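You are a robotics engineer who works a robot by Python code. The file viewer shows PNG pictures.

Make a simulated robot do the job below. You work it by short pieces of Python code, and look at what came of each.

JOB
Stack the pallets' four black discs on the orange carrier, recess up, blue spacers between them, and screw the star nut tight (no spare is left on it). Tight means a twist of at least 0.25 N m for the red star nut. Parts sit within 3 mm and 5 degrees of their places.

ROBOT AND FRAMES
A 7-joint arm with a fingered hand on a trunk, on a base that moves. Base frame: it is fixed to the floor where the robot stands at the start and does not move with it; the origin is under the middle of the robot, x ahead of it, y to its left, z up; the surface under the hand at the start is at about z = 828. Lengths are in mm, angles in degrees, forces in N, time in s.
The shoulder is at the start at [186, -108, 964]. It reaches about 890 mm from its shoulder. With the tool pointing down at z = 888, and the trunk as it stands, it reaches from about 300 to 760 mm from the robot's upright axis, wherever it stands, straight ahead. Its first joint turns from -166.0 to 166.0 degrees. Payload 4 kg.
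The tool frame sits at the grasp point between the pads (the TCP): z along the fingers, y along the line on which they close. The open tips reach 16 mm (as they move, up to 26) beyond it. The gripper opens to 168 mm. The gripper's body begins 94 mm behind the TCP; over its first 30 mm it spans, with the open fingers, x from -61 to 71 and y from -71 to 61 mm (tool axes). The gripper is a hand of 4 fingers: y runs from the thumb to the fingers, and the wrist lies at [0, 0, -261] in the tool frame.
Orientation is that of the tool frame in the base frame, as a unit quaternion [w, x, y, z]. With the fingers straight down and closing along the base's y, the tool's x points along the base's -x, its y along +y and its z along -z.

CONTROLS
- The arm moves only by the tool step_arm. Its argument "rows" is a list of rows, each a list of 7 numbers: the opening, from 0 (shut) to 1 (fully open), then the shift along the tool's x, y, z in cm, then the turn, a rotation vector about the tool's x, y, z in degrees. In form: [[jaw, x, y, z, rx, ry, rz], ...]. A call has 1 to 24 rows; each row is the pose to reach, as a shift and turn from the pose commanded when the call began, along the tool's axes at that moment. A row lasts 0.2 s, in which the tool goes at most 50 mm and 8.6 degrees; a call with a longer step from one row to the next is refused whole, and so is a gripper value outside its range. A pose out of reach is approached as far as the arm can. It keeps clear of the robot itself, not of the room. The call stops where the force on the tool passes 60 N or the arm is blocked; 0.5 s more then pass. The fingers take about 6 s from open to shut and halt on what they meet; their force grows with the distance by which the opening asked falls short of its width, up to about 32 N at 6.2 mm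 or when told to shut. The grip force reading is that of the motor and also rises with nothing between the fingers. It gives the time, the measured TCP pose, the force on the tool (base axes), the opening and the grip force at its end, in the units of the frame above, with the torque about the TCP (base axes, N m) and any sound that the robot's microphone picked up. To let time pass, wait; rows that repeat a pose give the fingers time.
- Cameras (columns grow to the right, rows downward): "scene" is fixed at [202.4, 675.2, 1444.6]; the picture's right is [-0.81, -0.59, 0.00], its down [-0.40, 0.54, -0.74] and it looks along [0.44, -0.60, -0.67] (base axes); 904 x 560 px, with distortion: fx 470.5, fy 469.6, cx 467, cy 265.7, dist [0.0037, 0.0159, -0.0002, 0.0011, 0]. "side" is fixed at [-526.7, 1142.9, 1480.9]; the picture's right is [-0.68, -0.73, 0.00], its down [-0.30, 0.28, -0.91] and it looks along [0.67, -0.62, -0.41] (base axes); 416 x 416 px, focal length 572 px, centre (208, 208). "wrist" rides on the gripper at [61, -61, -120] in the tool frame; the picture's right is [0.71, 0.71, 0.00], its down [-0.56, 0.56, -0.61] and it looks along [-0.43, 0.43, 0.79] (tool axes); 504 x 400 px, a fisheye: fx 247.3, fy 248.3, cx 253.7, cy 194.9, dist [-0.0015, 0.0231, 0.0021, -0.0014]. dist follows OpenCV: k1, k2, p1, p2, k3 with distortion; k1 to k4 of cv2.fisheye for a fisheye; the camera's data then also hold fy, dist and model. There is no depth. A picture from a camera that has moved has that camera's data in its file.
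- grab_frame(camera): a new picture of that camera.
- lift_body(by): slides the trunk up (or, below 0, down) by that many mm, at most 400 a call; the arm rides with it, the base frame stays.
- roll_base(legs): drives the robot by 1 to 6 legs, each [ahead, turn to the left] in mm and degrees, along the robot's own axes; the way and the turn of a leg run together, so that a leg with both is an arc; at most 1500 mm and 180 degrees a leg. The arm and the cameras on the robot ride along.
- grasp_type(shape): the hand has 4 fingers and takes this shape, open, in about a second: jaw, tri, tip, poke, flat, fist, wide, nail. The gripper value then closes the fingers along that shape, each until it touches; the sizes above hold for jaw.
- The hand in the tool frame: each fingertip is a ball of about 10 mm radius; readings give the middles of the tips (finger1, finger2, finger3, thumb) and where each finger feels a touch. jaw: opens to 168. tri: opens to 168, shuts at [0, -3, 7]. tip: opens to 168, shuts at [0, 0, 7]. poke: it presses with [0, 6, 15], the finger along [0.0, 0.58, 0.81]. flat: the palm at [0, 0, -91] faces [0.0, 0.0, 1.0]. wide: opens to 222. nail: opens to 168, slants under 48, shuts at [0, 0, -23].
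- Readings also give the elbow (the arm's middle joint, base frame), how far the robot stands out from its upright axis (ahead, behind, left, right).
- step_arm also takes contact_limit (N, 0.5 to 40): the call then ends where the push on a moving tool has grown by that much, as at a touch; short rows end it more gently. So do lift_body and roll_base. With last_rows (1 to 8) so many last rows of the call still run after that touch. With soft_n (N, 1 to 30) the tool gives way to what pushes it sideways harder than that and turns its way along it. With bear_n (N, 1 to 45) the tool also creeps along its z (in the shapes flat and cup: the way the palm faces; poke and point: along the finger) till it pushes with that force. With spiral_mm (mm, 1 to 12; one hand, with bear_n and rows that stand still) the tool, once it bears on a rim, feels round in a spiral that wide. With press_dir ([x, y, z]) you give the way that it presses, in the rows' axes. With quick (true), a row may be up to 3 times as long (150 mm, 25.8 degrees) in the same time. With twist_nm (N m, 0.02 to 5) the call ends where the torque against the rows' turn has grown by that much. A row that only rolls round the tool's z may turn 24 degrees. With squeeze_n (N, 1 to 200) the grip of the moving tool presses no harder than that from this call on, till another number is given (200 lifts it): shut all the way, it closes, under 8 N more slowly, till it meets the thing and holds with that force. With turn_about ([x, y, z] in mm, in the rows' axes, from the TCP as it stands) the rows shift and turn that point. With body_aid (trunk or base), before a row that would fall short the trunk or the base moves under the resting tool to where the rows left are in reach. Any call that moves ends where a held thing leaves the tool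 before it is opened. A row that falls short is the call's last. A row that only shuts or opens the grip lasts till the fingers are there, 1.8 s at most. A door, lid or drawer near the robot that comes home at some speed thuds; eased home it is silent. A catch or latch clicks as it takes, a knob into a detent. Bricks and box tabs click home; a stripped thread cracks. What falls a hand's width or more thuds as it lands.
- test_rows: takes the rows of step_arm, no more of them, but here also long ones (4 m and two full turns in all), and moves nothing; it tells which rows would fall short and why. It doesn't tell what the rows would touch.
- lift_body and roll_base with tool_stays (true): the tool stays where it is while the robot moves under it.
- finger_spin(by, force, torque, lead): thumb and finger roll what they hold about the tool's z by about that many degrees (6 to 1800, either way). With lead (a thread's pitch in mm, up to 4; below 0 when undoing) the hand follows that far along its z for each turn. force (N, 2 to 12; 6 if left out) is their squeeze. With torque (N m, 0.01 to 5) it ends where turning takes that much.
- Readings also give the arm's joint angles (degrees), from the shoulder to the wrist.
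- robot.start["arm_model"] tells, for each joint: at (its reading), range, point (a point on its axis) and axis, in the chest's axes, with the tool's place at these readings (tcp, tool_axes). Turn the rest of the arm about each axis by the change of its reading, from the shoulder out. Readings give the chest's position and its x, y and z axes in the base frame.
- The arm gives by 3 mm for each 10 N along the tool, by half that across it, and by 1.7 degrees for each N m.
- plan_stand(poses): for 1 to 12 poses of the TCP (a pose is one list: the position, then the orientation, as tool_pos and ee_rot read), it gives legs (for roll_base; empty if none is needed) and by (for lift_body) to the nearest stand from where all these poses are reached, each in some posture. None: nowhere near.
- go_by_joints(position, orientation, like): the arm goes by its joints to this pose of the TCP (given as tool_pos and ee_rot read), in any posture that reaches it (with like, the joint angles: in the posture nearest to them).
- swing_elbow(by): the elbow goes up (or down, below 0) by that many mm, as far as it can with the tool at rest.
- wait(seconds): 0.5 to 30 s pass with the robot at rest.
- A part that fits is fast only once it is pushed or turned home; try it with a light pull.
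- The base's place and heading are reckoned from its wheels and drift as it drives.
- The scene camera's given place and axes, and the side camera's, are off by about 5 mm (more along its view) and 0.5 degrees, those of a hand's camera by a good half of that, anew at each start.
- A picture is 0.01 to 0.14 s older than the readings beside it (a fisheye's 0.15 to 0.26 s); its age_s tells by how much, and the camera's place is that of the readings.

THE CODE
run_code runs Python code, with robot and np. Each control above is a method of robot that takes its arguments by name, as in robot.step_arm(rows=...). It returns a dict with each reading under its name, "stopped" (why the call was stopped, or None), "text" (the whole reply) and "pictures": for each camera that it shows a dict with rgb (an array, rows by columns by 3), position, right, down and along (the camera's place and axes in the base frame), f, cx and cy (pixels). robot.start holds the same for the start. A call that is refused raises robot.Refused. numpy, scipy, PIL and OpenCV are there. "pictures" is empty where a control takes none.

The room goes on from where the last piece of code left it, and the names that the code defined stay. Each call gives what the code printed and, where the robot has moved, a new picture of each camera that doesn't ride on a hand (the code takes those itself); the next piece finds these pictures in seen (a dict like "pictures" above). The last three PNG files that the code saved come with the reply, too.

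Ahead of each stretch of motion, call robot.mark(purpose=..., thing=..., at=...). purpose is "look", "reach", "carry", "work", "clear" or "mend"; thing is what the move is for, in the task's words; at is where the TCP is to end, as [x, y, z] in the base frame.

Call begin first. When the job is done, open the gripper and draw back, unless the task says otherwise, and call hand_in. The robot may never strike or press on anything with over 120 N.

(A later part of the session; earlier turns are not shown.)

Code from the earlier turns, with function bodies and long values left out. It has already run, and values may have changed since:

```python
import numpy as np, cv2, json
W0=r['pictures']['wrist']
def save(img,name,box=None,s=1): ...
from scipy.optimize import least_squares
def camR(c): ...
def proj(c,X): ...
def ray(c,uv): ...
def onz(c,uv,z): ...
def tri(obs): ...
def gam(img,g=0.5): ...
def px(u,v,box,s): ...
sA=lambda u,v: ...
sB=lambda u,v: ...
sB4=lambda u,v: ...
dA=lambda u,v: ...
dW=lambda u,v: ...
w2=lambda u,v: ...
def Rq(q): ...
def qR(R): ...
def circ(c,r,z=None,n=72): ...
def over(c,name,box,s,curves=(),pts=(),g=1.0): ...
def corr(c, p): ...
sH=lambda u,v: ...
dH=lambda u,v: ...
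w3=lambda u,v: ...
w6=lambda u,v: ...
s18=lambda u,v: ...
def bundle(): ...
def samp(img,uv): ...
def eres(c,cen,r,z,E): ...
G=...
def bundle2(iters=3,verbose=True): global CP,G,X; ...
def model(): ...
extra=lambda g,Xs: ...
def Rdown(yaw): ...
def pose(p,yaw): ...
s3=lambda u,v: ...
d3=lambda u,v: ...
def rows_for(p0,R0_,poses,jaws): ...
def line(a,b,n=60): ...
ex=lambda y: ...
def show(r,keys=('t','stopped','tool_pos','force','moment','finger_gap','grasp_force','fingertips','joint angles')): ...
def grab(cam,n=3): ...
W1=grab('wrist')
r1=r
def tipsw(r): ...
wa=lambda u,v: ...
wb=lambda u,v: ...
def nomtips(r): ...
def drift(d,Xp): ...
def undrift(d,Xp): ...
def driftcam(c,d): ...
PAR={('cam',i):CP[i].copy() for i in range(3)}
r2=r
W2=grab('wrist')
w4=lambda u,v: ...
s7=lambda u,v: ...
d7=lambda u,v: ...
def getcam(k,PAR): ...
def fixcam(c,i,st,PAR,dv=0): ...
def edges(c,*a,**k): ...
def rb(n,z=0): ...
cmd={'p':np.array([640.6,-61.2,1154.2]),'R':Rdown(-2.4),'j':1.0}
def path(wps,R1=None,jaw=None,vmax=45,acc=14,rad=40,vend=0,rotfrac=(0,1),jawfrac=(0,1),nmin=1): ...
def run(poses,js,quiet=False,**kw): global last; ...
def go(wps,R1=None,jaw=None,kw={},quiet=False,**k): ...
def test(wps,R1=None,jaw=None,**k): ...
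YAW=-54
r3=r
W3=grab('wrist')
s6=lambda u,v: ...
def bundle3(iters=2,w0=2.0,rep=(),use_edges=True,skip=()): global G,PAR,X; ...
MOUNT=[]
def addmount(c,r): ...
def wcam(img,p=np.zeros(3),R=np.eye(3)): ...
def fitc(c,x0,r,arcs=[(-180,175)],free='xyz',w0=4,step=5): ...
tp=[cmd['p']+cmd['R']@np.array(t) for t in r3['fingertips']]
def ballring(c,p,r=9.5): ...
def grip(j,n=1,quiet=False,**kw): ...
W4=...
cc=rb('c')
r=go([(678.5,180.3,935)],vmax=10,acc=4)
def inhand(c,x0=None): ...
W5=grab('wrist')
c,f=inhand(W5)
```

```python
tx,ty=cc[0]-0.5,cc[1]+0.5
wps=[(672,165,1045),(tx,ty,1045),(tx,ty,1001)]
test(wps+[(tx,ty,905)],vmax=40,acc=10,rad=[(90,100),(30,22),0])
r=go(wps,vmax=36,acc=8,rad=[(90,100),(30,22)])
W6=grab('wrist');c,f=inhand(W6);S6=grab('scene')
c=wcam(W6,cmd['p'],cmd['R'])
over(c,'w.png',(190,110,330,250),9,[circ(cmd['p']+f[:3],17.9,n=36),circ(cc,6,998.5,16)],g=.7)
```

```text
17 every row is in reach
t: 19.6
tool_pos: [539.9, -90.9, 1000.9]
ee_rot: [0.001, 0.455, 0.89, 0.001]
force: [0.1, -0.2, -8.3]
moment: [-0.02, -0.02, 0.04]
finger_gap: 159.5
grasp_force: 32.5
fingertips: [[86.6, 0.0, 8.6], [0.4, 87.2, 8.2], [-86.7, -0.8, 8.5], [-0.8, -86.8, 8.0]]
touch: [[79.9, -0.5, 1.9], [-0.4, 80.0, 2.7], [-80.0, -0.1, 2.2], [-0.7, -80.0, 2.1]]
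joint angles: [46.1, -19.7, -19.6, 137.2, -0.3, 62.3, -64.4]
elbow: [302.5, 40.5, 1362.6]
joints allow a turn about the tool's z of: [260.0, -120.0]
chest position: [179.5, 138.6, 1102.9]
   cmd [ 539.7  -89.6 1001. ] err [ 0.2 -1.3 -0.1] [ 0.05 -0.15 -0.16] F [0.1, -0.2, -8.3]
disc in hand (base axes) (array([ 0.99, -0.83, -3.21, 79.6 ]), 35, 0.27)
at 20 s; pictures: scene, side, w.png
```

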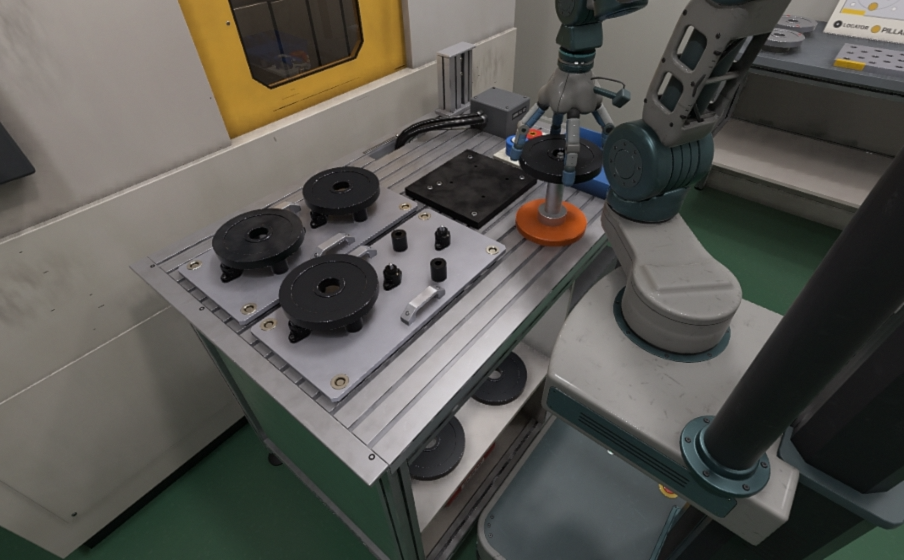

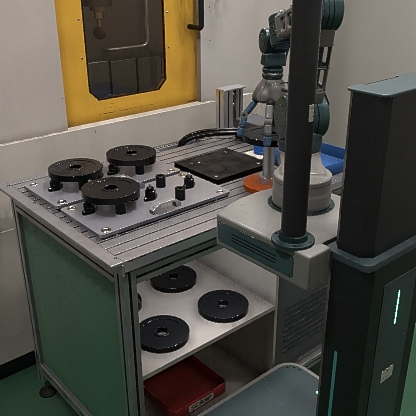

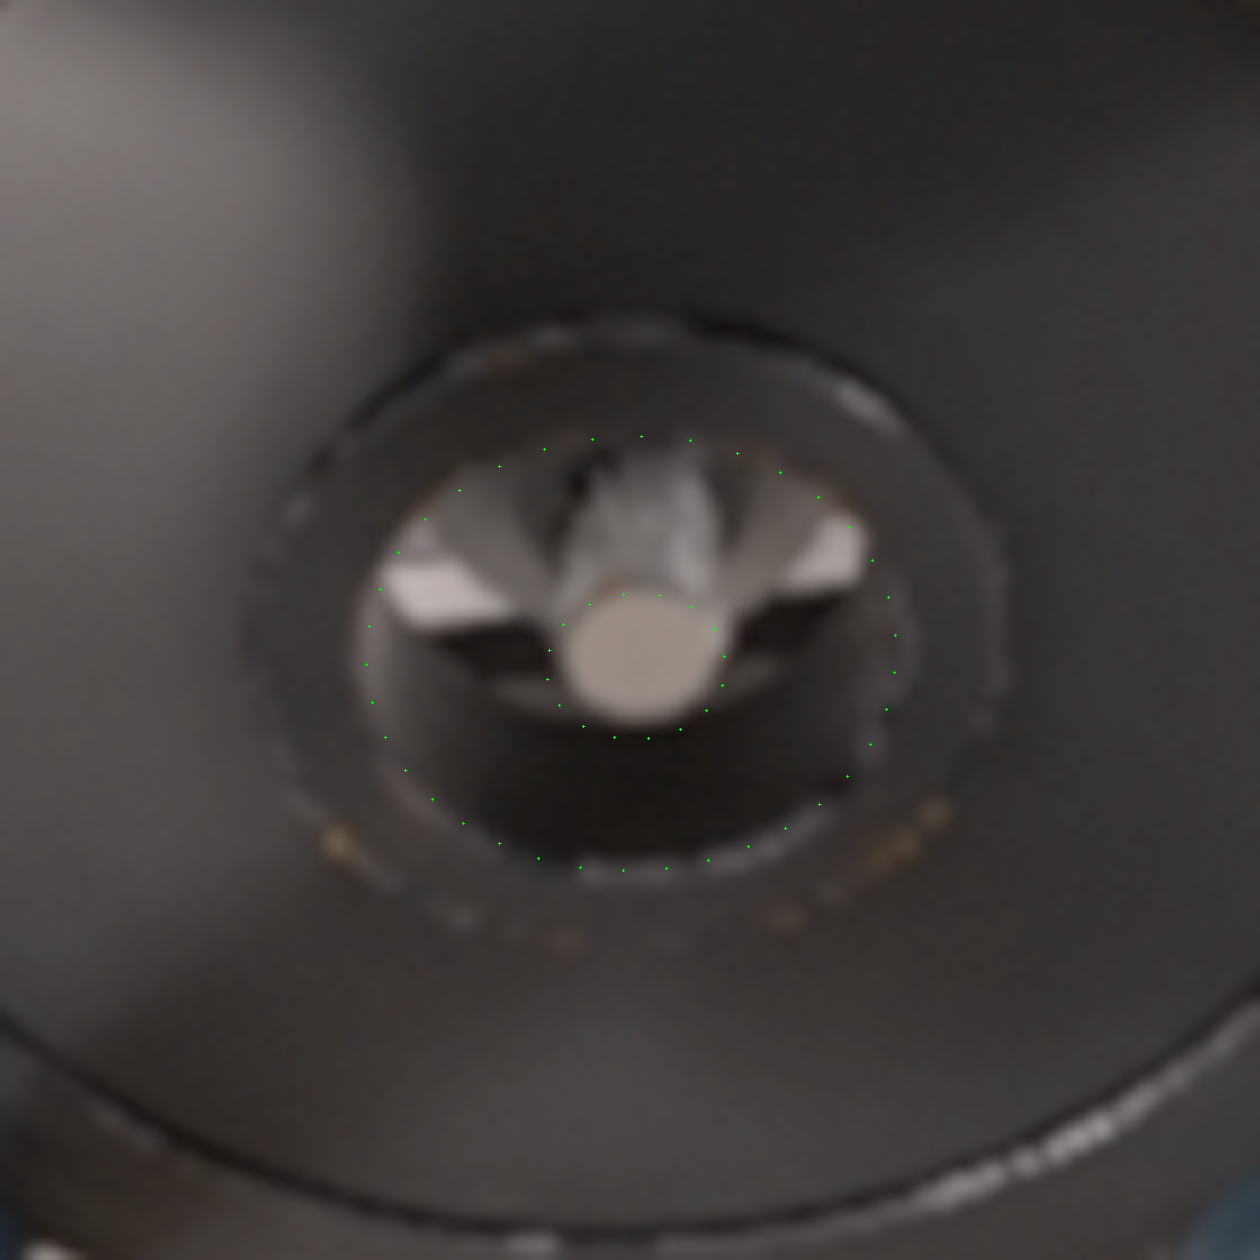

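```python
tx,ty=539.5,-89.1
r=go([(tx,ty,993),(tx,ty,908)],vmax=10,acc=4,rad=2,kw=dict(contact_limit=10))
W7=grab('wrist');c,f=inhand(W7);S7=grab('scene')
save(gam(S7['rgb'],.7),'a.png',(490,90,630,260),7)
save(gam(W7['rgb'],.7),'w.png',s=2)
```

```text
t: 23.9
tool_pos: [538.8, -91.6, 907.1]
ee_rot: [0.0, 0.454, 0.891, 0.001]
force: [2.4, -1.2, -9.4]
moment: [-0.03, -0.03, -0.04]
finger_gap: 158.0
grasp_force: 32.3
fingertips: [[86.6, 0.0, 8.6], [0.4, 87.2, 8.2], [-86.7, -0.8, 8.5], [0.8, -86.1, 7.0]]
touch: [[80.7, 0.4, 1.9], [-0.1, 79.5, 3.0], [-80.2, 0.3, 2.3], [0.6, -79.7, 0.8]]
joint angles: [47.8, -22.9, -5.6, 146.7, -0.1, 38.8, -63.1]
elbow: [353.3, 3.0, 1368.2]
joints allow a turn about the tool's z of: [230.0, -120.0]
chest position: [179.8, 138.6, 1103.1]
   cmd [539.5 -89.1 908. ] err [-0.7 -2.5 -0.9] [ 0.1  -0.05 -0.  ] F [2.4, -1.2, -9.4]
disc in hand (base axes) (array([ 0.64, -1.07, -5.17, 79.6 ]), 22, 0.28)
at 24 s; pictures: scene, side, a.png, w.png
```

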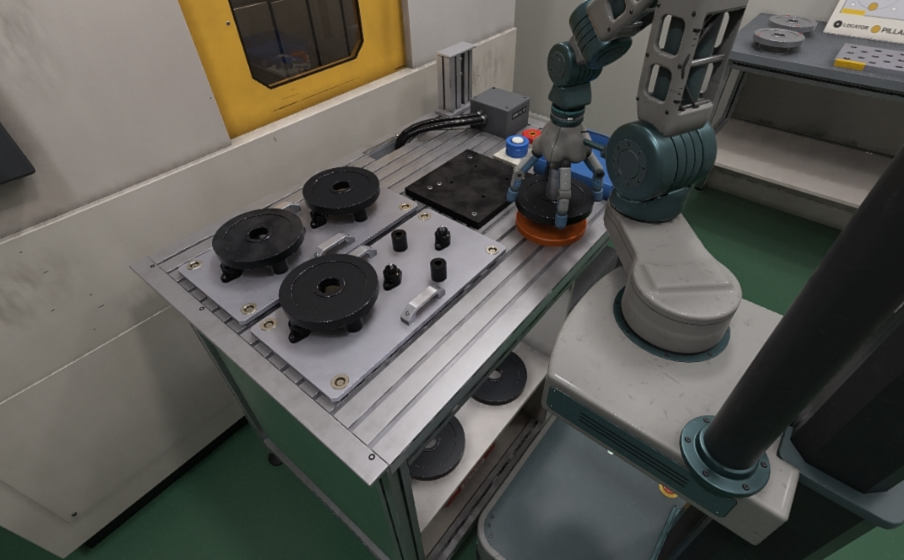

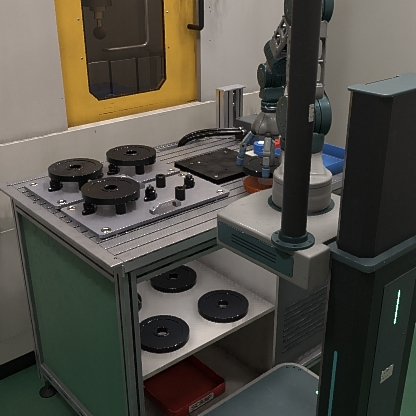

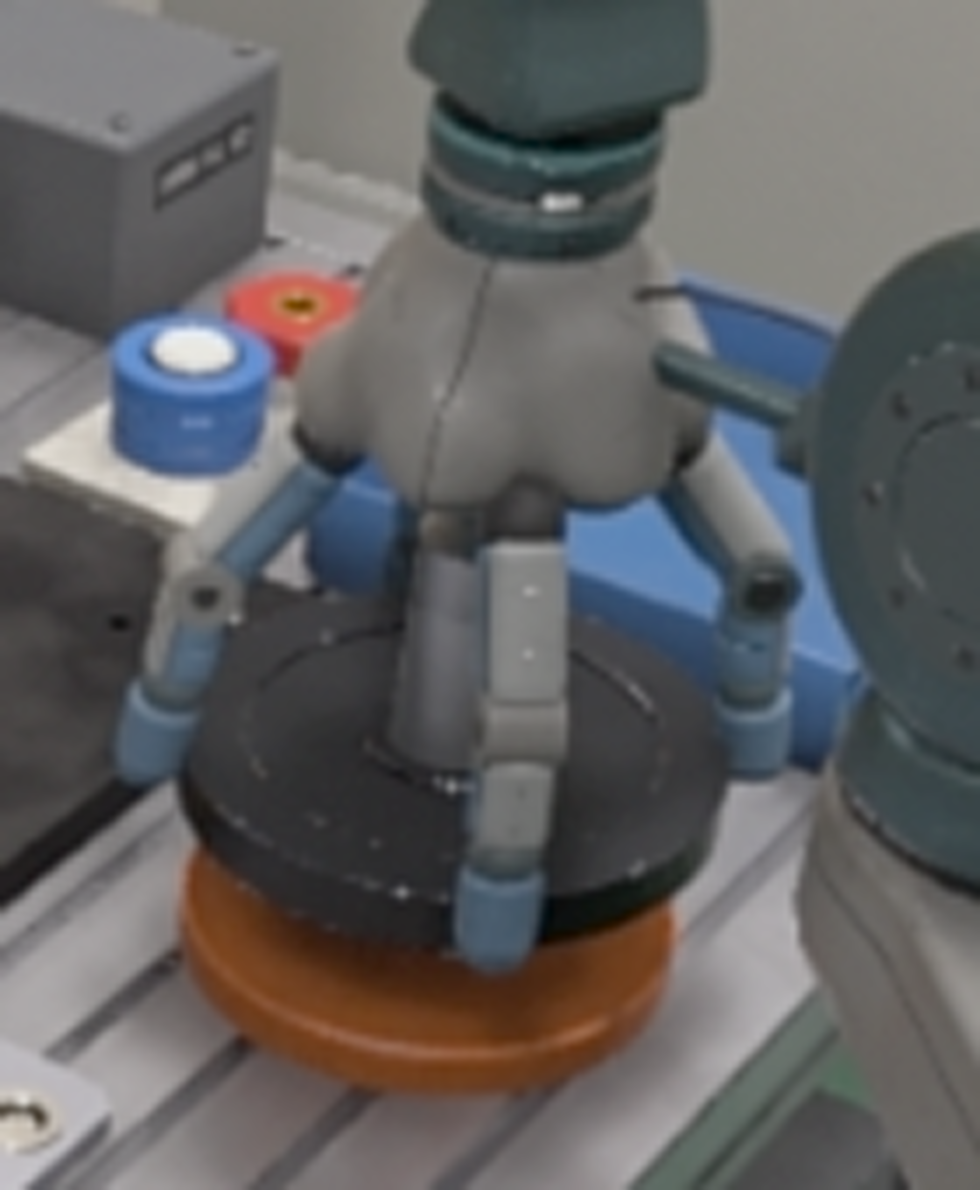

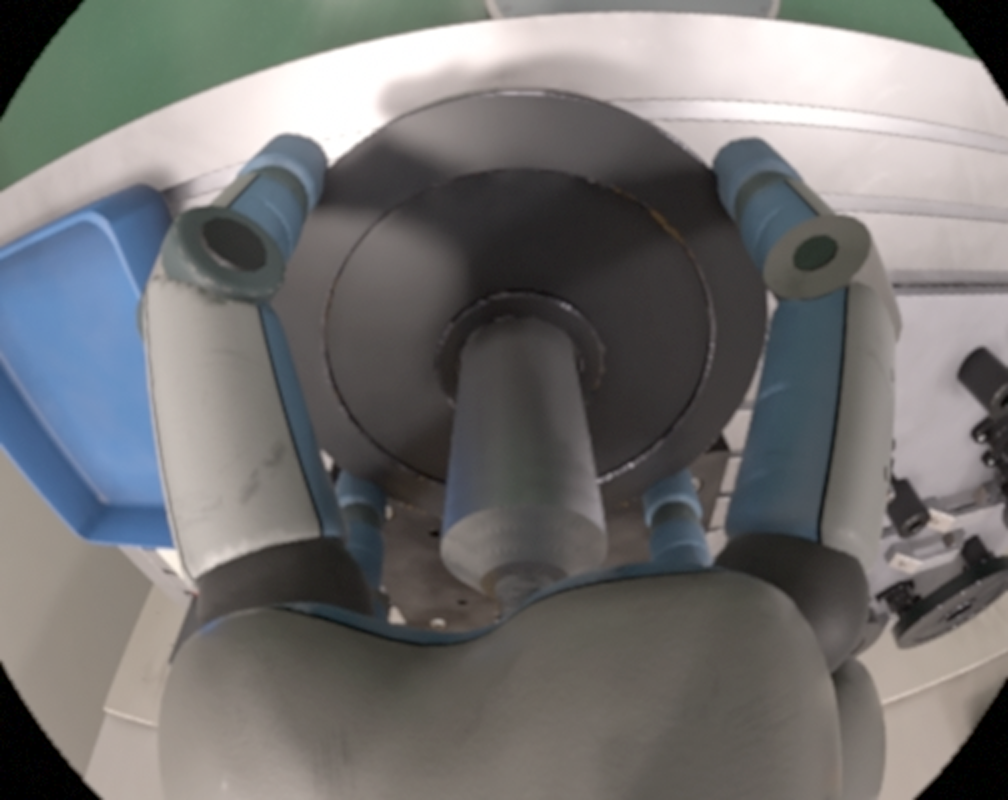

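```python
r=go([(tx+0.4,ty-0.2,889)],vmax=1.5,acc=1.5,kw=dict(contact_limit=2.5))
```

```text
STOPPED stopped in row 5: the force on the tool changed by as much as was asked; the commanded pose now lies on the row's line, as far along as the tool got
t: 25.4
tool_pos: [539.7, -91.5, 904.5]
ee_rot: [0.0, 0.455, 0.89, 0.001]
force: [-0.1, -2.9, -8.8]
moment: [-0.02, -0.01, -0.01]
finger_gap: 158.1
grasp_force: 31.7
fingertips: [[86.6, 0.0, 8.6], [0.4, 87.2, 8.2], [-86.7, -0.8, 8.5], [0.8, -86.1, 7.0]]
touch: [[79.7, 0.4, 1.9], [0.0, 79.9, 3.3], [-80.0, 0.2, 2.5], [0.2, -80.4, 0.9]]
joint angles: [47.7, -22.9, -5.1, 147.0, -0.1, 38.0, -63.0]
elbow: [356.3, 5.7, 1367.2]
joints allow a turn about the tool's z of: [230.0, -120.0]
chest position: [178.8, 139.2, 1105.2]
stopped in row 5: the force on the tool changed by as much as was asked; the commanded pose now lies on the row's line, as far along as the tool got
   cmd [539.7 -91.5 904.5] err [0. 0. 0.] [ 0.1  -0.05 -0.16] F [-0.1, -2.9, -8.8]
at 25 s; pictures: scene, side
```

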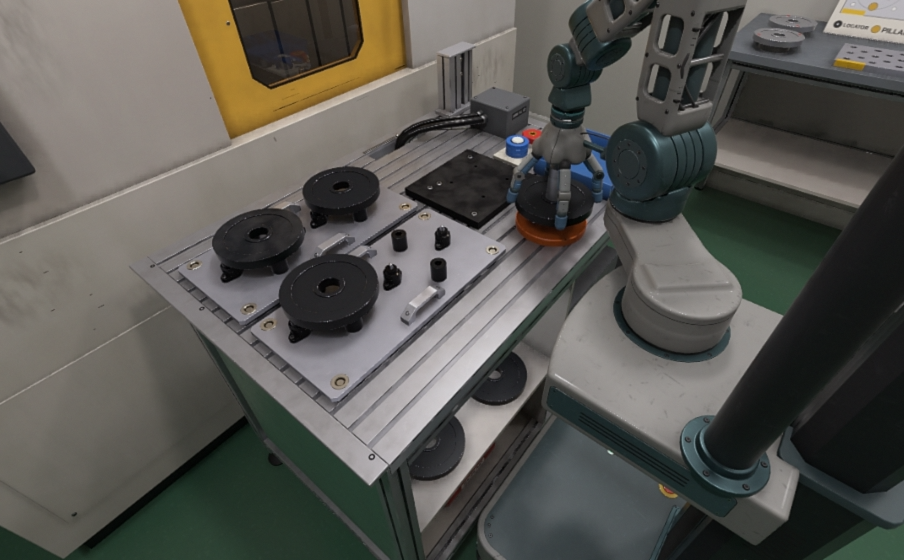

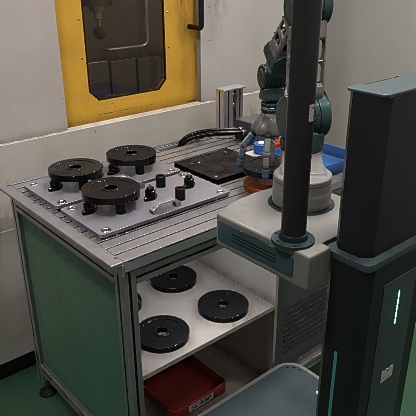

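```python
cmd['p']=np.array([539.6,-89.15,904.8])
robot.mark(purpose='clear',thing='first black disc',at=[540,-89,1035])
r=grip(1,2)
W8=grab('wrist');S8=grab('scene')
c=wcam(W8,cmd['p'],cmd['R']);f=fitc(c,[540,-90,885],79.6,arcs=[(-90,90),(110,150),(210,250)]);print(f)
cw=(G['cx'],G['cy'])
over(fixcam(S8,0,None,PAR),'a.png',(490,140,630,260),8,[circ(cw,79.6,885),circ(cw,79.6,866),circ(cw,G['Rb'],G['zb0'])],g=.6)
```

```text
t: 26.7
tool_pos: [539.7, -88.5, 904.7]
ee_rot: [0.0, 0.455, 0.89, 0.001]
force: [-0.3, -0.1, 0.9]
mean force: [-0.17, -0.97, -1.57]
moment: [-0.01, 0.01, 0.0]
finger_gap: 167.7
grasp_force: 0.1
fingertips: [[93.7, -0.2, 7.3], [-0.1, 92.6, 6.8], [-93.1, 0.8, 6.7], [0.5, -94.0, 7.1]]
joint angles: [47.6, -22.9, -5.0, 147.0, -0.1, 38.0, -62.9]
elbow: [358.5, 5.5, 1366.9]
joints allow a turn about the tool's z of: [230.0, -120.0]
chest position: [179.4, 139.7, 1104.3]
   cmd [539.6 -89.2 904.8] err [ 0.1  0.7 -0.1] [ 0.1  -0.05 -0.16] F [-0.3, -0.1, 0.9]
(array([540.31, -92.73, 885.71,  79.6 ]), 47, 0.28)
at 27 s; pictures: scene, side, a.png
```

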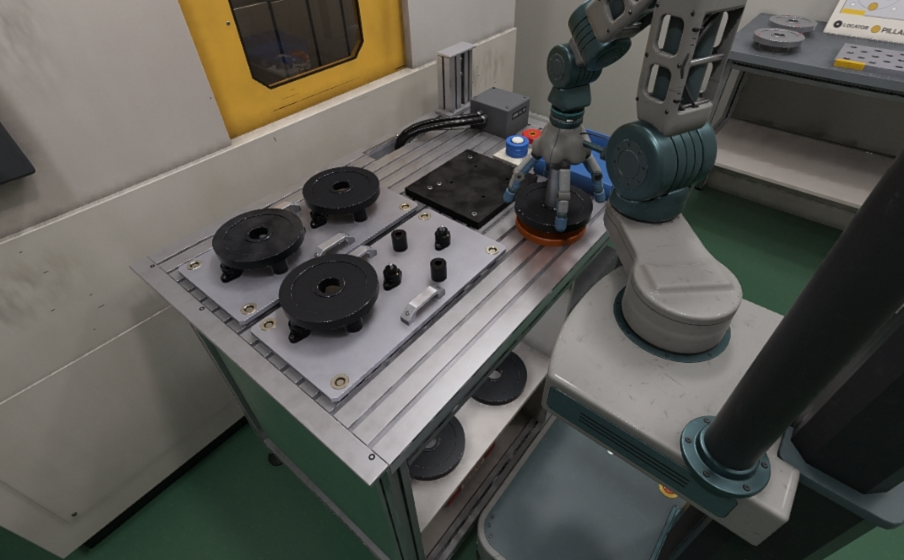

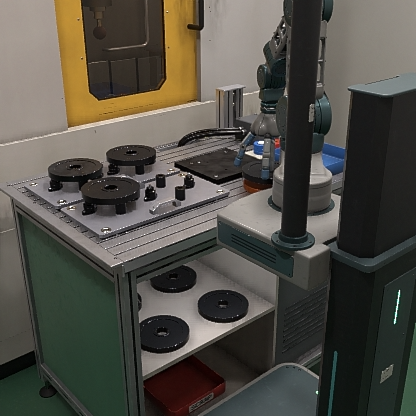

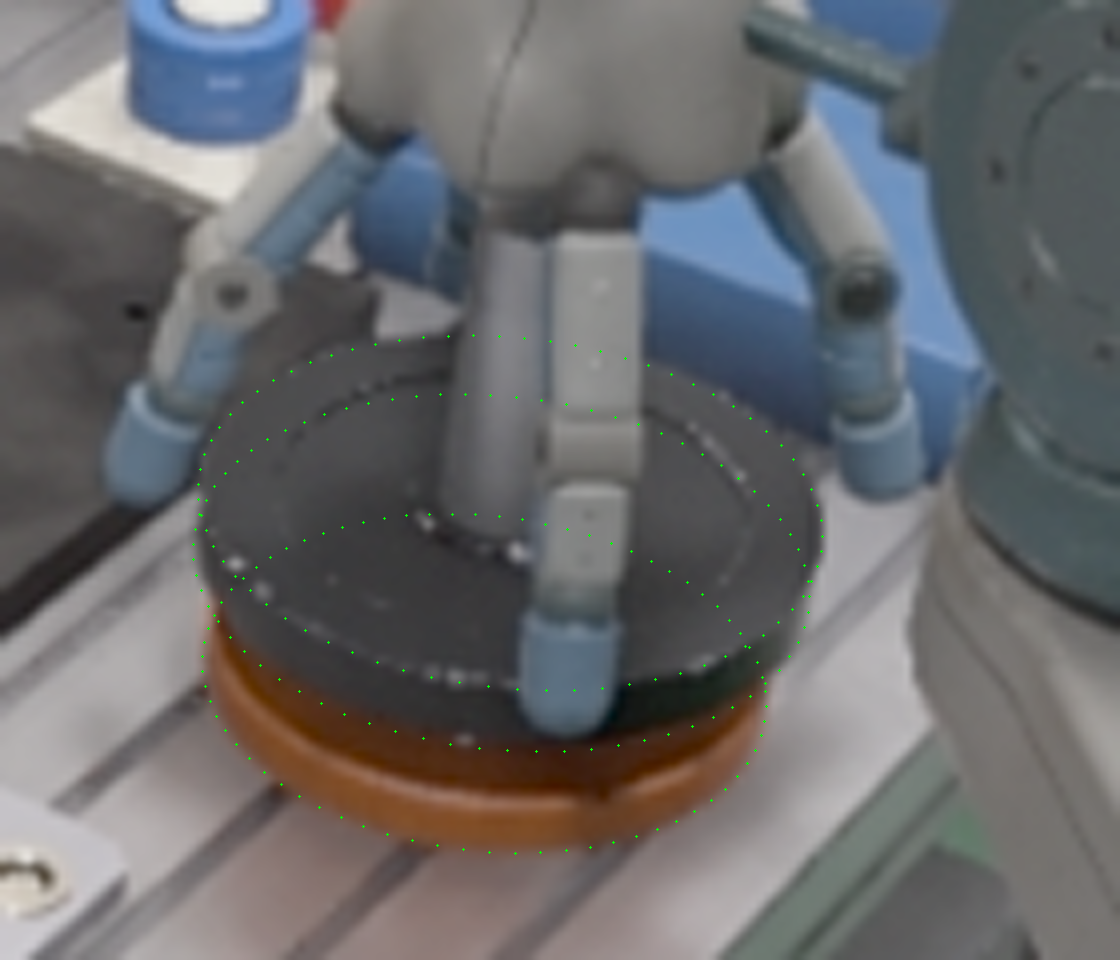

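```python
Sx=getcam('S',PAR);W2x=getcam('W2',PAR);W1x=getcam('W1',PAR)
print('tray corner',tri([(Sx,sA(388,338)),(W2x,w4(478,108))]),'other',onz(Sx,sA(632,158),868))
print('box corner',onz(W2x,w4(197,258),829),onz(W2x,w4(65,148),829),'top',tri([(Sx,sA(228,72)),(W2x,w4(100,290))]))
sp=rb('s')
wps=[(539.6,-90,1045),(sp[0]-10,sp[1]+10,1000),(sp[0],sp[1],903)]
test(wps+[(sp[0],sp[1],853)],rad=[(25,60),(80,60),0])
```

```text
tray corner (array([ 673.02391243, -251.39487182,  873.09999015]), [array([0.4, 0.1]), array([-0.1,  0.5])]) other [ 670.56996286 -463.26534367  868.        ]
box corner [ 824.06761444 -357.85978388  829.        ] [ 817.62809461 -462.05299295  829.        ] top (array([ 819.72812751, -356.10659782,  908.39631455]), [array([-0.2, -0.1]), array([ 0.1, -0.4])])
15 every row is in reach
at 27 s; pictures: scene, side
```

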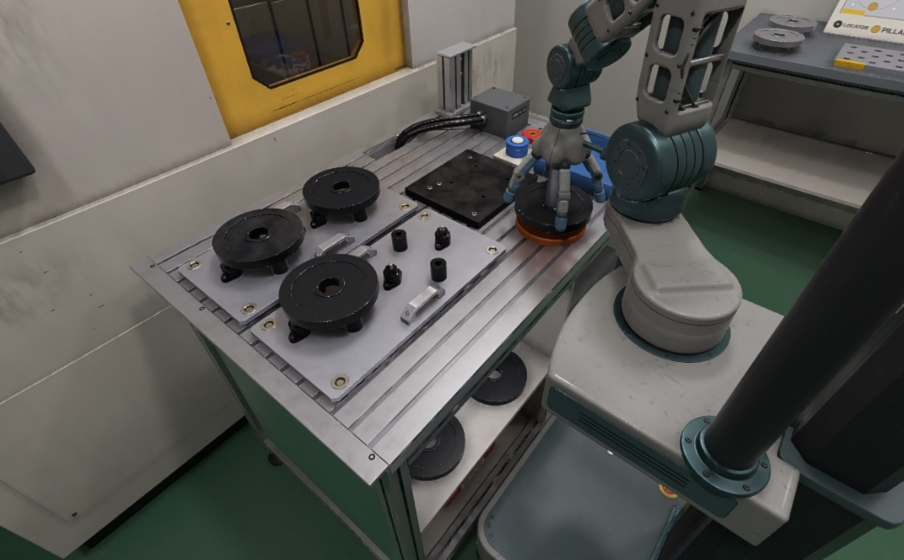

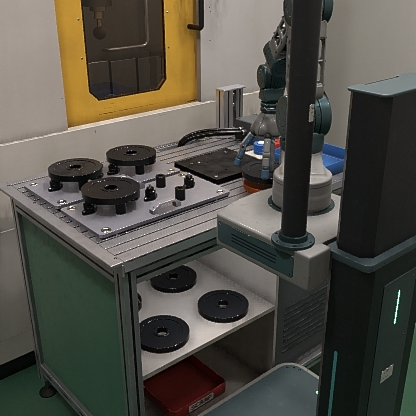

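```python
robot.mark(purpose='reach',thing='first blue spacer',at=[sp[0],sp[1],877])
wps=[(539.6,-90,1045),(sp[0],sp[1],1025),(sp[0],sp[1],903)]
r=go(wps,jaw=78/168,rad=[(25,60),(110,90)],vmax=42,acc=12)
W9=grab('wrist');S9=grab('scene');r9=r
c=wcam(W9,cmd['p'],cmd['R']);f=fitc(c,[sp[0],sp[1],873],28.5);print(f)
over(c,'w.png',(80,40,430,300),4,[circ(f[0],28.5)]+[circ(f[0],28.5,f[0][2]-k*11.2,36) for k in (1,2,3)],g=.8)
over(fixcam(S9,0,None,PAR),'a.png',(470,70,580,180),10,model(),pts=[drift(PAR[('st',2)],t) for t in tipsw(r)],g=0.7)
```

```text
t: 30.4
tool_pos: [750.6, -298.5, 902.2]
ee_rot: [0.0, 0.454, 0.891, 0.001]
force: [0.0, 0.3, -0.3]
moment: [0.02, -0.03, 0.0]
finger_gap: 71.0
grasp_force: 0.0
fingertips: [[42.9, -0.2, 6.4], [-0.1, 42.9, 5.2], [-42.1, 0.1, 4.8], [0.9, -42.8, 7.4]]
joint angles: [44.0, -7.9, 52.1, 59.7, -0.4, 68.1, -74.1]
elbow: [532.5, -123.1, 1237.3]
joints allow a turn about the tool's z of: [250.0, -100.0]
chest position: [179.4, 139.6, 1104.3]
   cmd [ 751.8 -298.6  903. ] err [-1.2  0.1 -0.8] [ 0.1  -0.05 -0.  ] F [0.0, 0.3, -0.3]
(array([ 753.32, -298.39,  872.63,   28.5 ]), 71, 0.11)
at 31 s; pictures: scene, side, w.png, a.png
```

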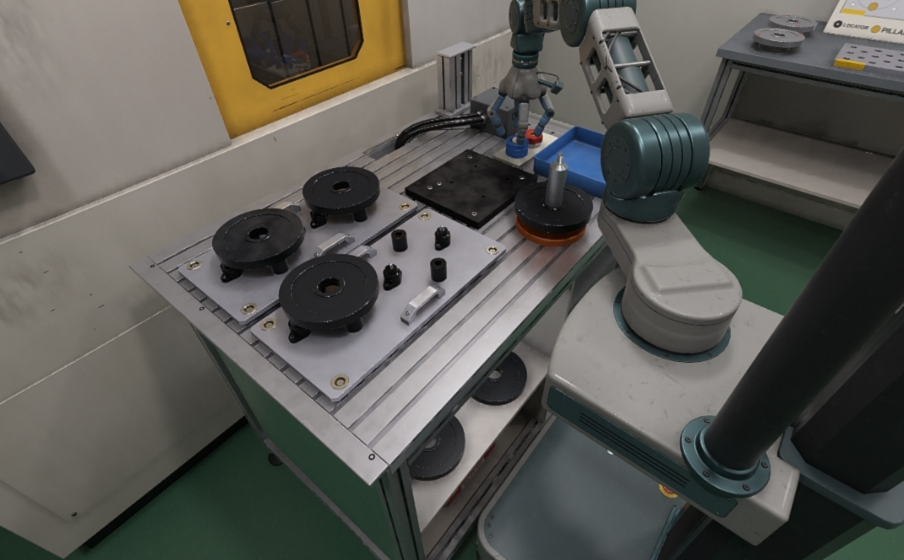

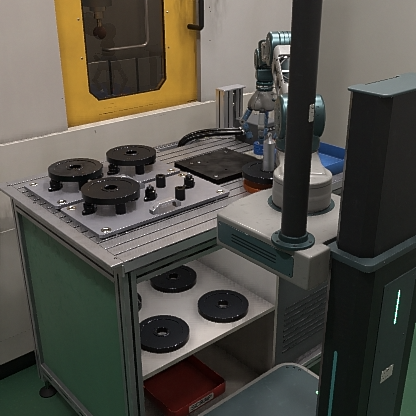

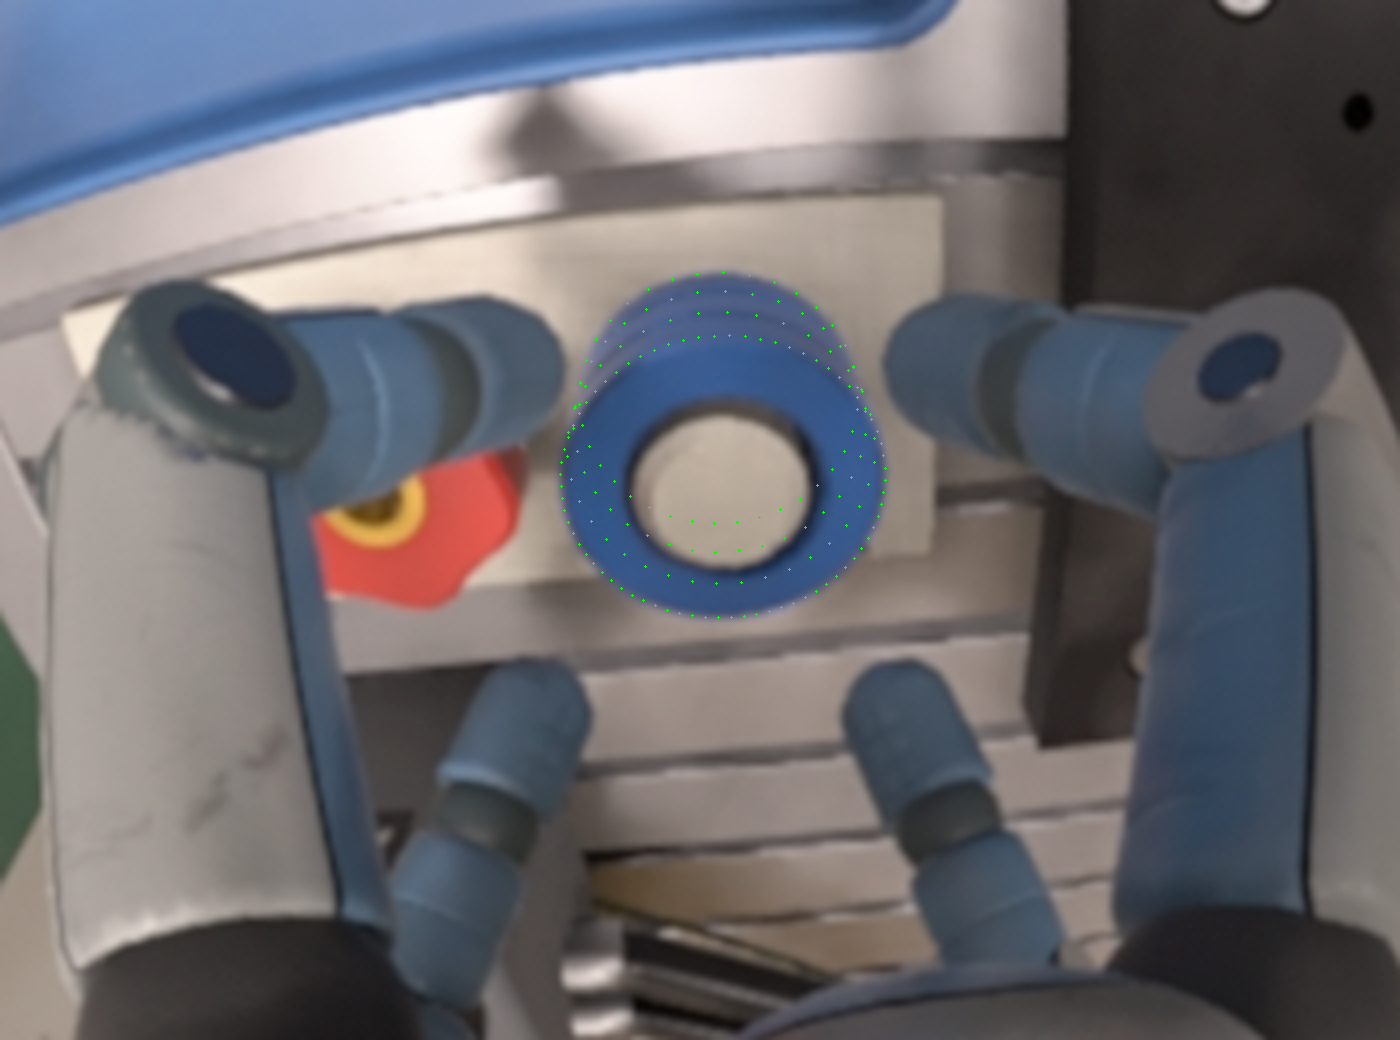

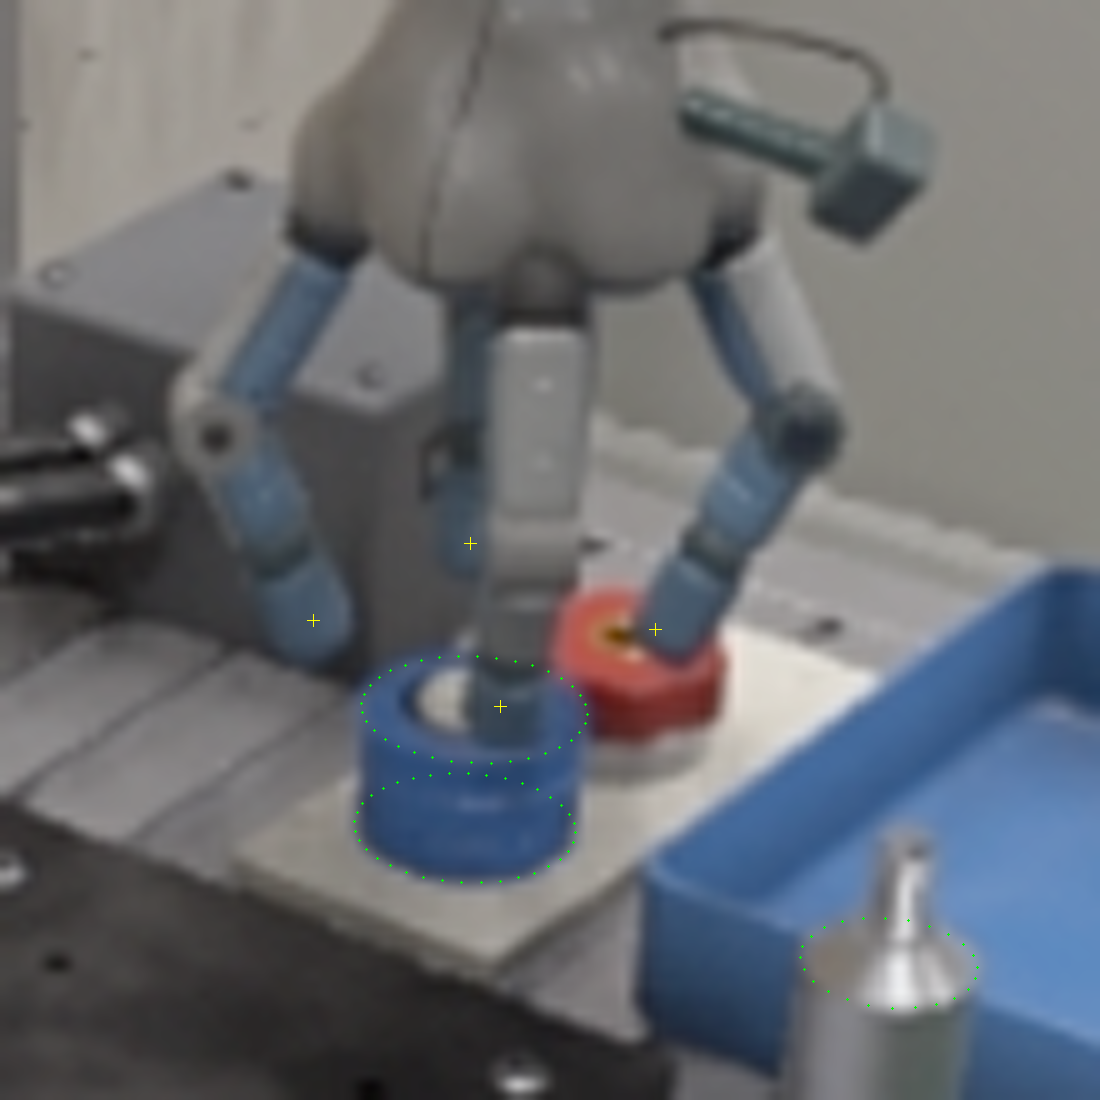

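```python
save(gam(W9['rgb'],.8),'b.png',(210,95,310,205),10)
r=go([(752.8,-297.8,874.6)],vmax=14,acc=7,quiet=True)
if not r['stopped'] and abs(r['force'][2])<3:
    r=grip(0,2,squeeze_n=12)
    W10=grab('wrist')
    c=wcam(W10,cmd['p'],cmd['R']);f=fitc(c,[753,-298,872.6],28.5);print(f)
    over(c,'w.png',(150,80,370,270),6,[circ(f[0],28.5)],g=.8)
```

```text
cmd [ 752.8 -297.8  874.6] err [2.1 0.  0.4] [ 0.1  -0.05 -0.1 ] F [0.6, 0.6, 0.4]
t: 33.4
tool_pos: [754.7, -297.7, 875.1]
ee_rot: [0.0, 0.455, 0.891, 0.001]
force: [0.4, -0.5, -0.1]
mean force: [-0.18, -0.13, 0.12]
moment: [0.0, 0.0, 0.04]
finger_gap: 51.3
grasp_force: 11.6
fingertips: [[34.5, -0.5, 6.2], [-0.3, 35.3, 6.0], [-35.5, -0.3, 5.5], [0.6, -32.8, 5.8]]
touch: [[28.1, 0.0, 5.4], [-0.1, 30.0, 5.8], [-28.5, 0.6, 6.3], [0.5, -26.0, 6.1]]
joint angles: [43.8, -8.0, 54.7, 60.7, -0.3, 64.6, -73.9]
elbow: [539.1, -129.2, 1225.3]
joints allow a turn about the tool's z of: [250.0, -100.0]
chest position: [179.4, 139.5, 1104.2]
   cmd [ 752.8 -297.8  874.6] err [1.9 0.1 0.5] [ 0.1  -0.05 -0.1 ] F [0.4, -0.5, -0.1]
(array([ 754.41, -297.66,  872.06,   28.5 ]), 58, 0.19)
at 33 s; pictures: scene, side, b.png, w.png
```

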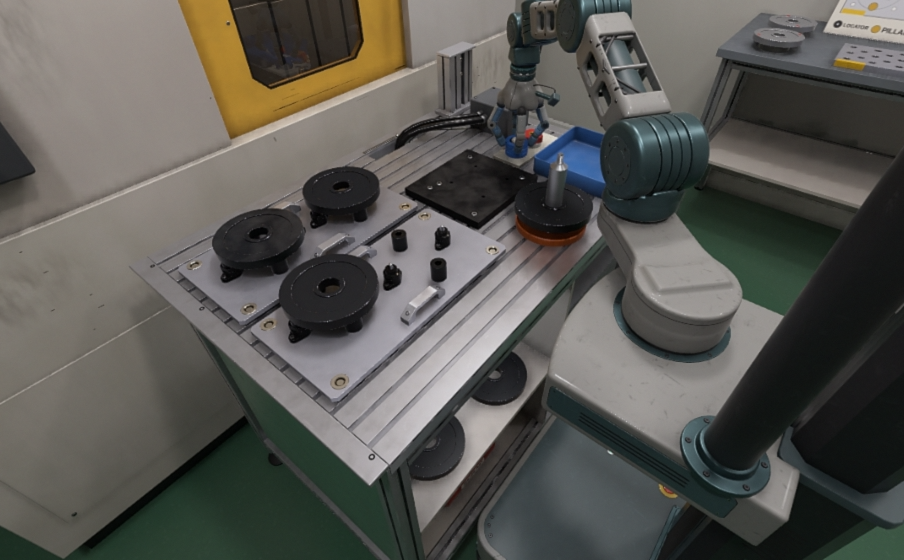

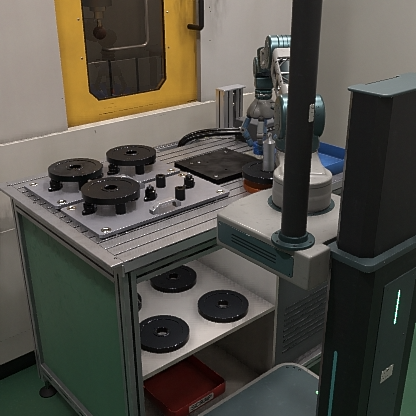

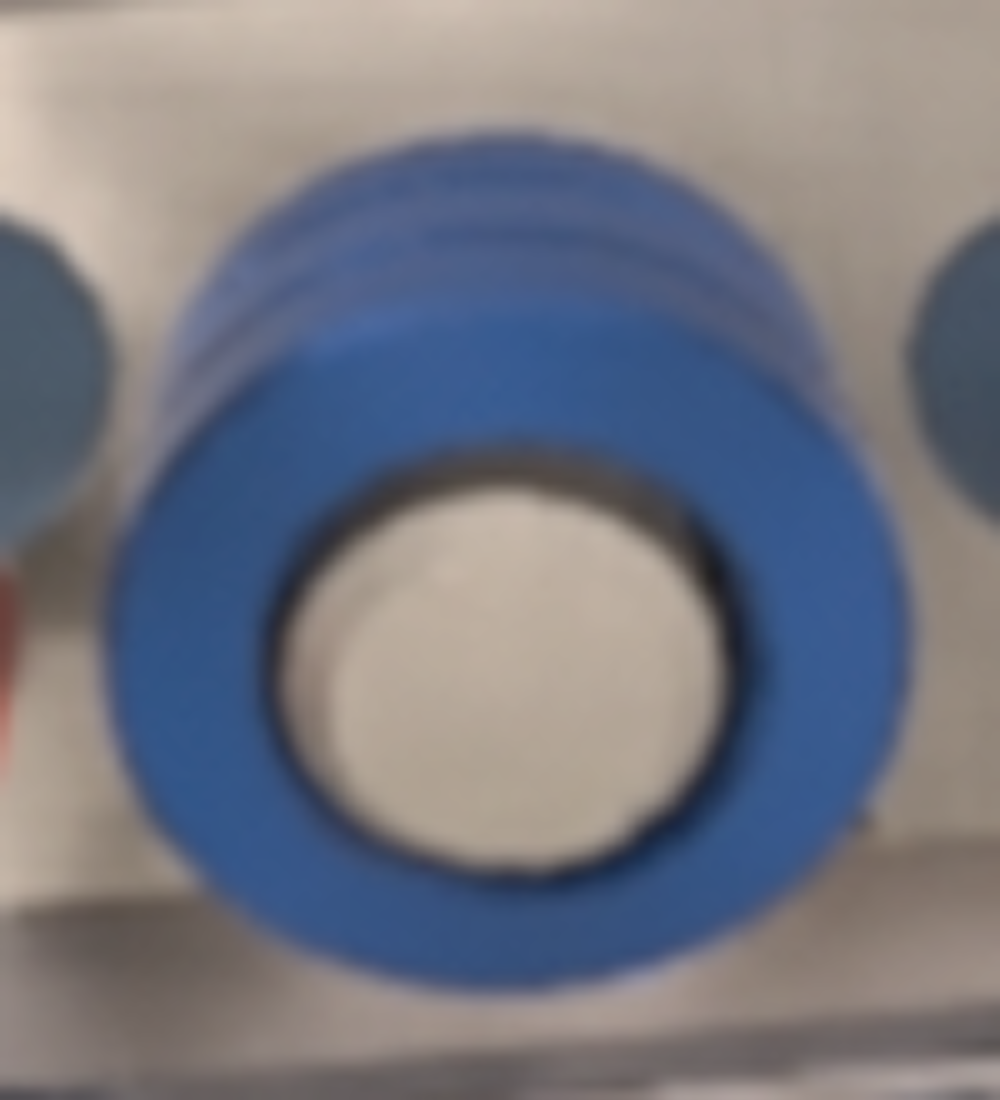

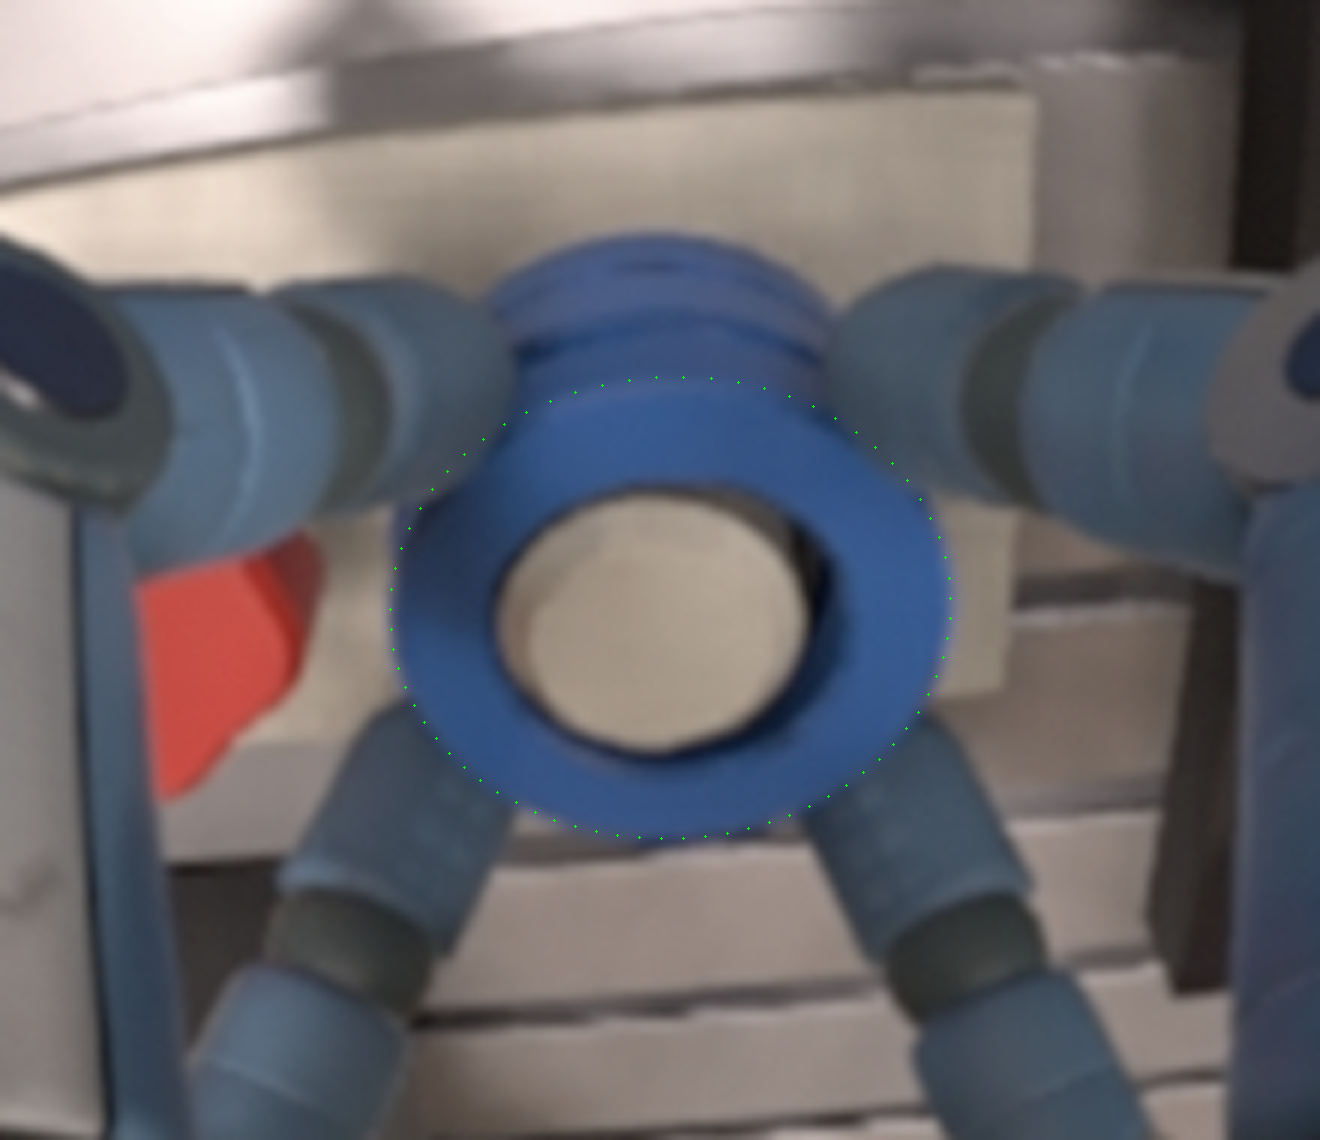

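```python
robot.mark(purpose='carry',thing='first blue spacer',at=[539,-91,905])
p=cmd['p'];tx,ty=539.0,-90.5
wps=[(p[0],p[1],895),(p[0]-25,p[1]+25,1040),(tx,ty,1040),(tx,ty,1000.5)]
r=go(wps,vmax=42,acc=9,rad=[5,(80,70),(30,22)])
W11=grab('wrist')
c=wcam(W11,cmd['p'],cmd['R']);f=fitc(c,cmd['p']+[1,0,-2.5],28.5);print(f)
g=fitc(c,[540.2,-90,997.8],5.5,free='xyr',arcs=[(70,290)],step=10,w0=4);print('stud',g)
over(c,'w.png',(190,110,330,250),8,[circ(f[0],28.5),circ(f[0],17.5,n=36),circ(g[0],g[0][3],n=16)],g=.8)
```

```text
t: 36.8
tool_pos: [539.3, -88.1, 999.5]
ee_rot: [0.0, 0.455, 0.891, 0.001]
force: [-0.4, -0.1, -0.5]
moment: [0.02, -0.02, -0.01]
finger_gap: 51.3
grasp_force: 12.4
fingertips: [[34.5, -0.5, 6.2], [-0.3, 35.3, 6.0], [-35.5, -0.3, 5.5], [0.6, -32.8, 5.8]]
touch: [[28.0, -0.5, 6.5], [-0.1, 30.3, 5.6], [-27.6, 0.1, 5.6], [0.4, -25.9, 6.1]]
joint angles: [48.2, -23.7, -19.2, 137.2, -0.3, 62.0, -62.5]
elbow: [297.9, 32.1, 1363.3]
joints allow a turn about the tool's z of: [260.0, -120.0]
chest position: [179.5, 139.6, 1103.8]
   cmd [ 539.   -90.5 1000.5] err [ 0.3  2.4 -1. ] [ 0.1  -0.05 -0.1 ] F [-0.4, -0.1, -0.5]
(array([539.88, -90.24, 999.46,  28.5 ]), 56, 0.26)
stud (array([539.79, -93.13, 997.8 ,   5.2 ]), 23, 0.11)
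at 37 s; pictures: scene, side, w.png
```

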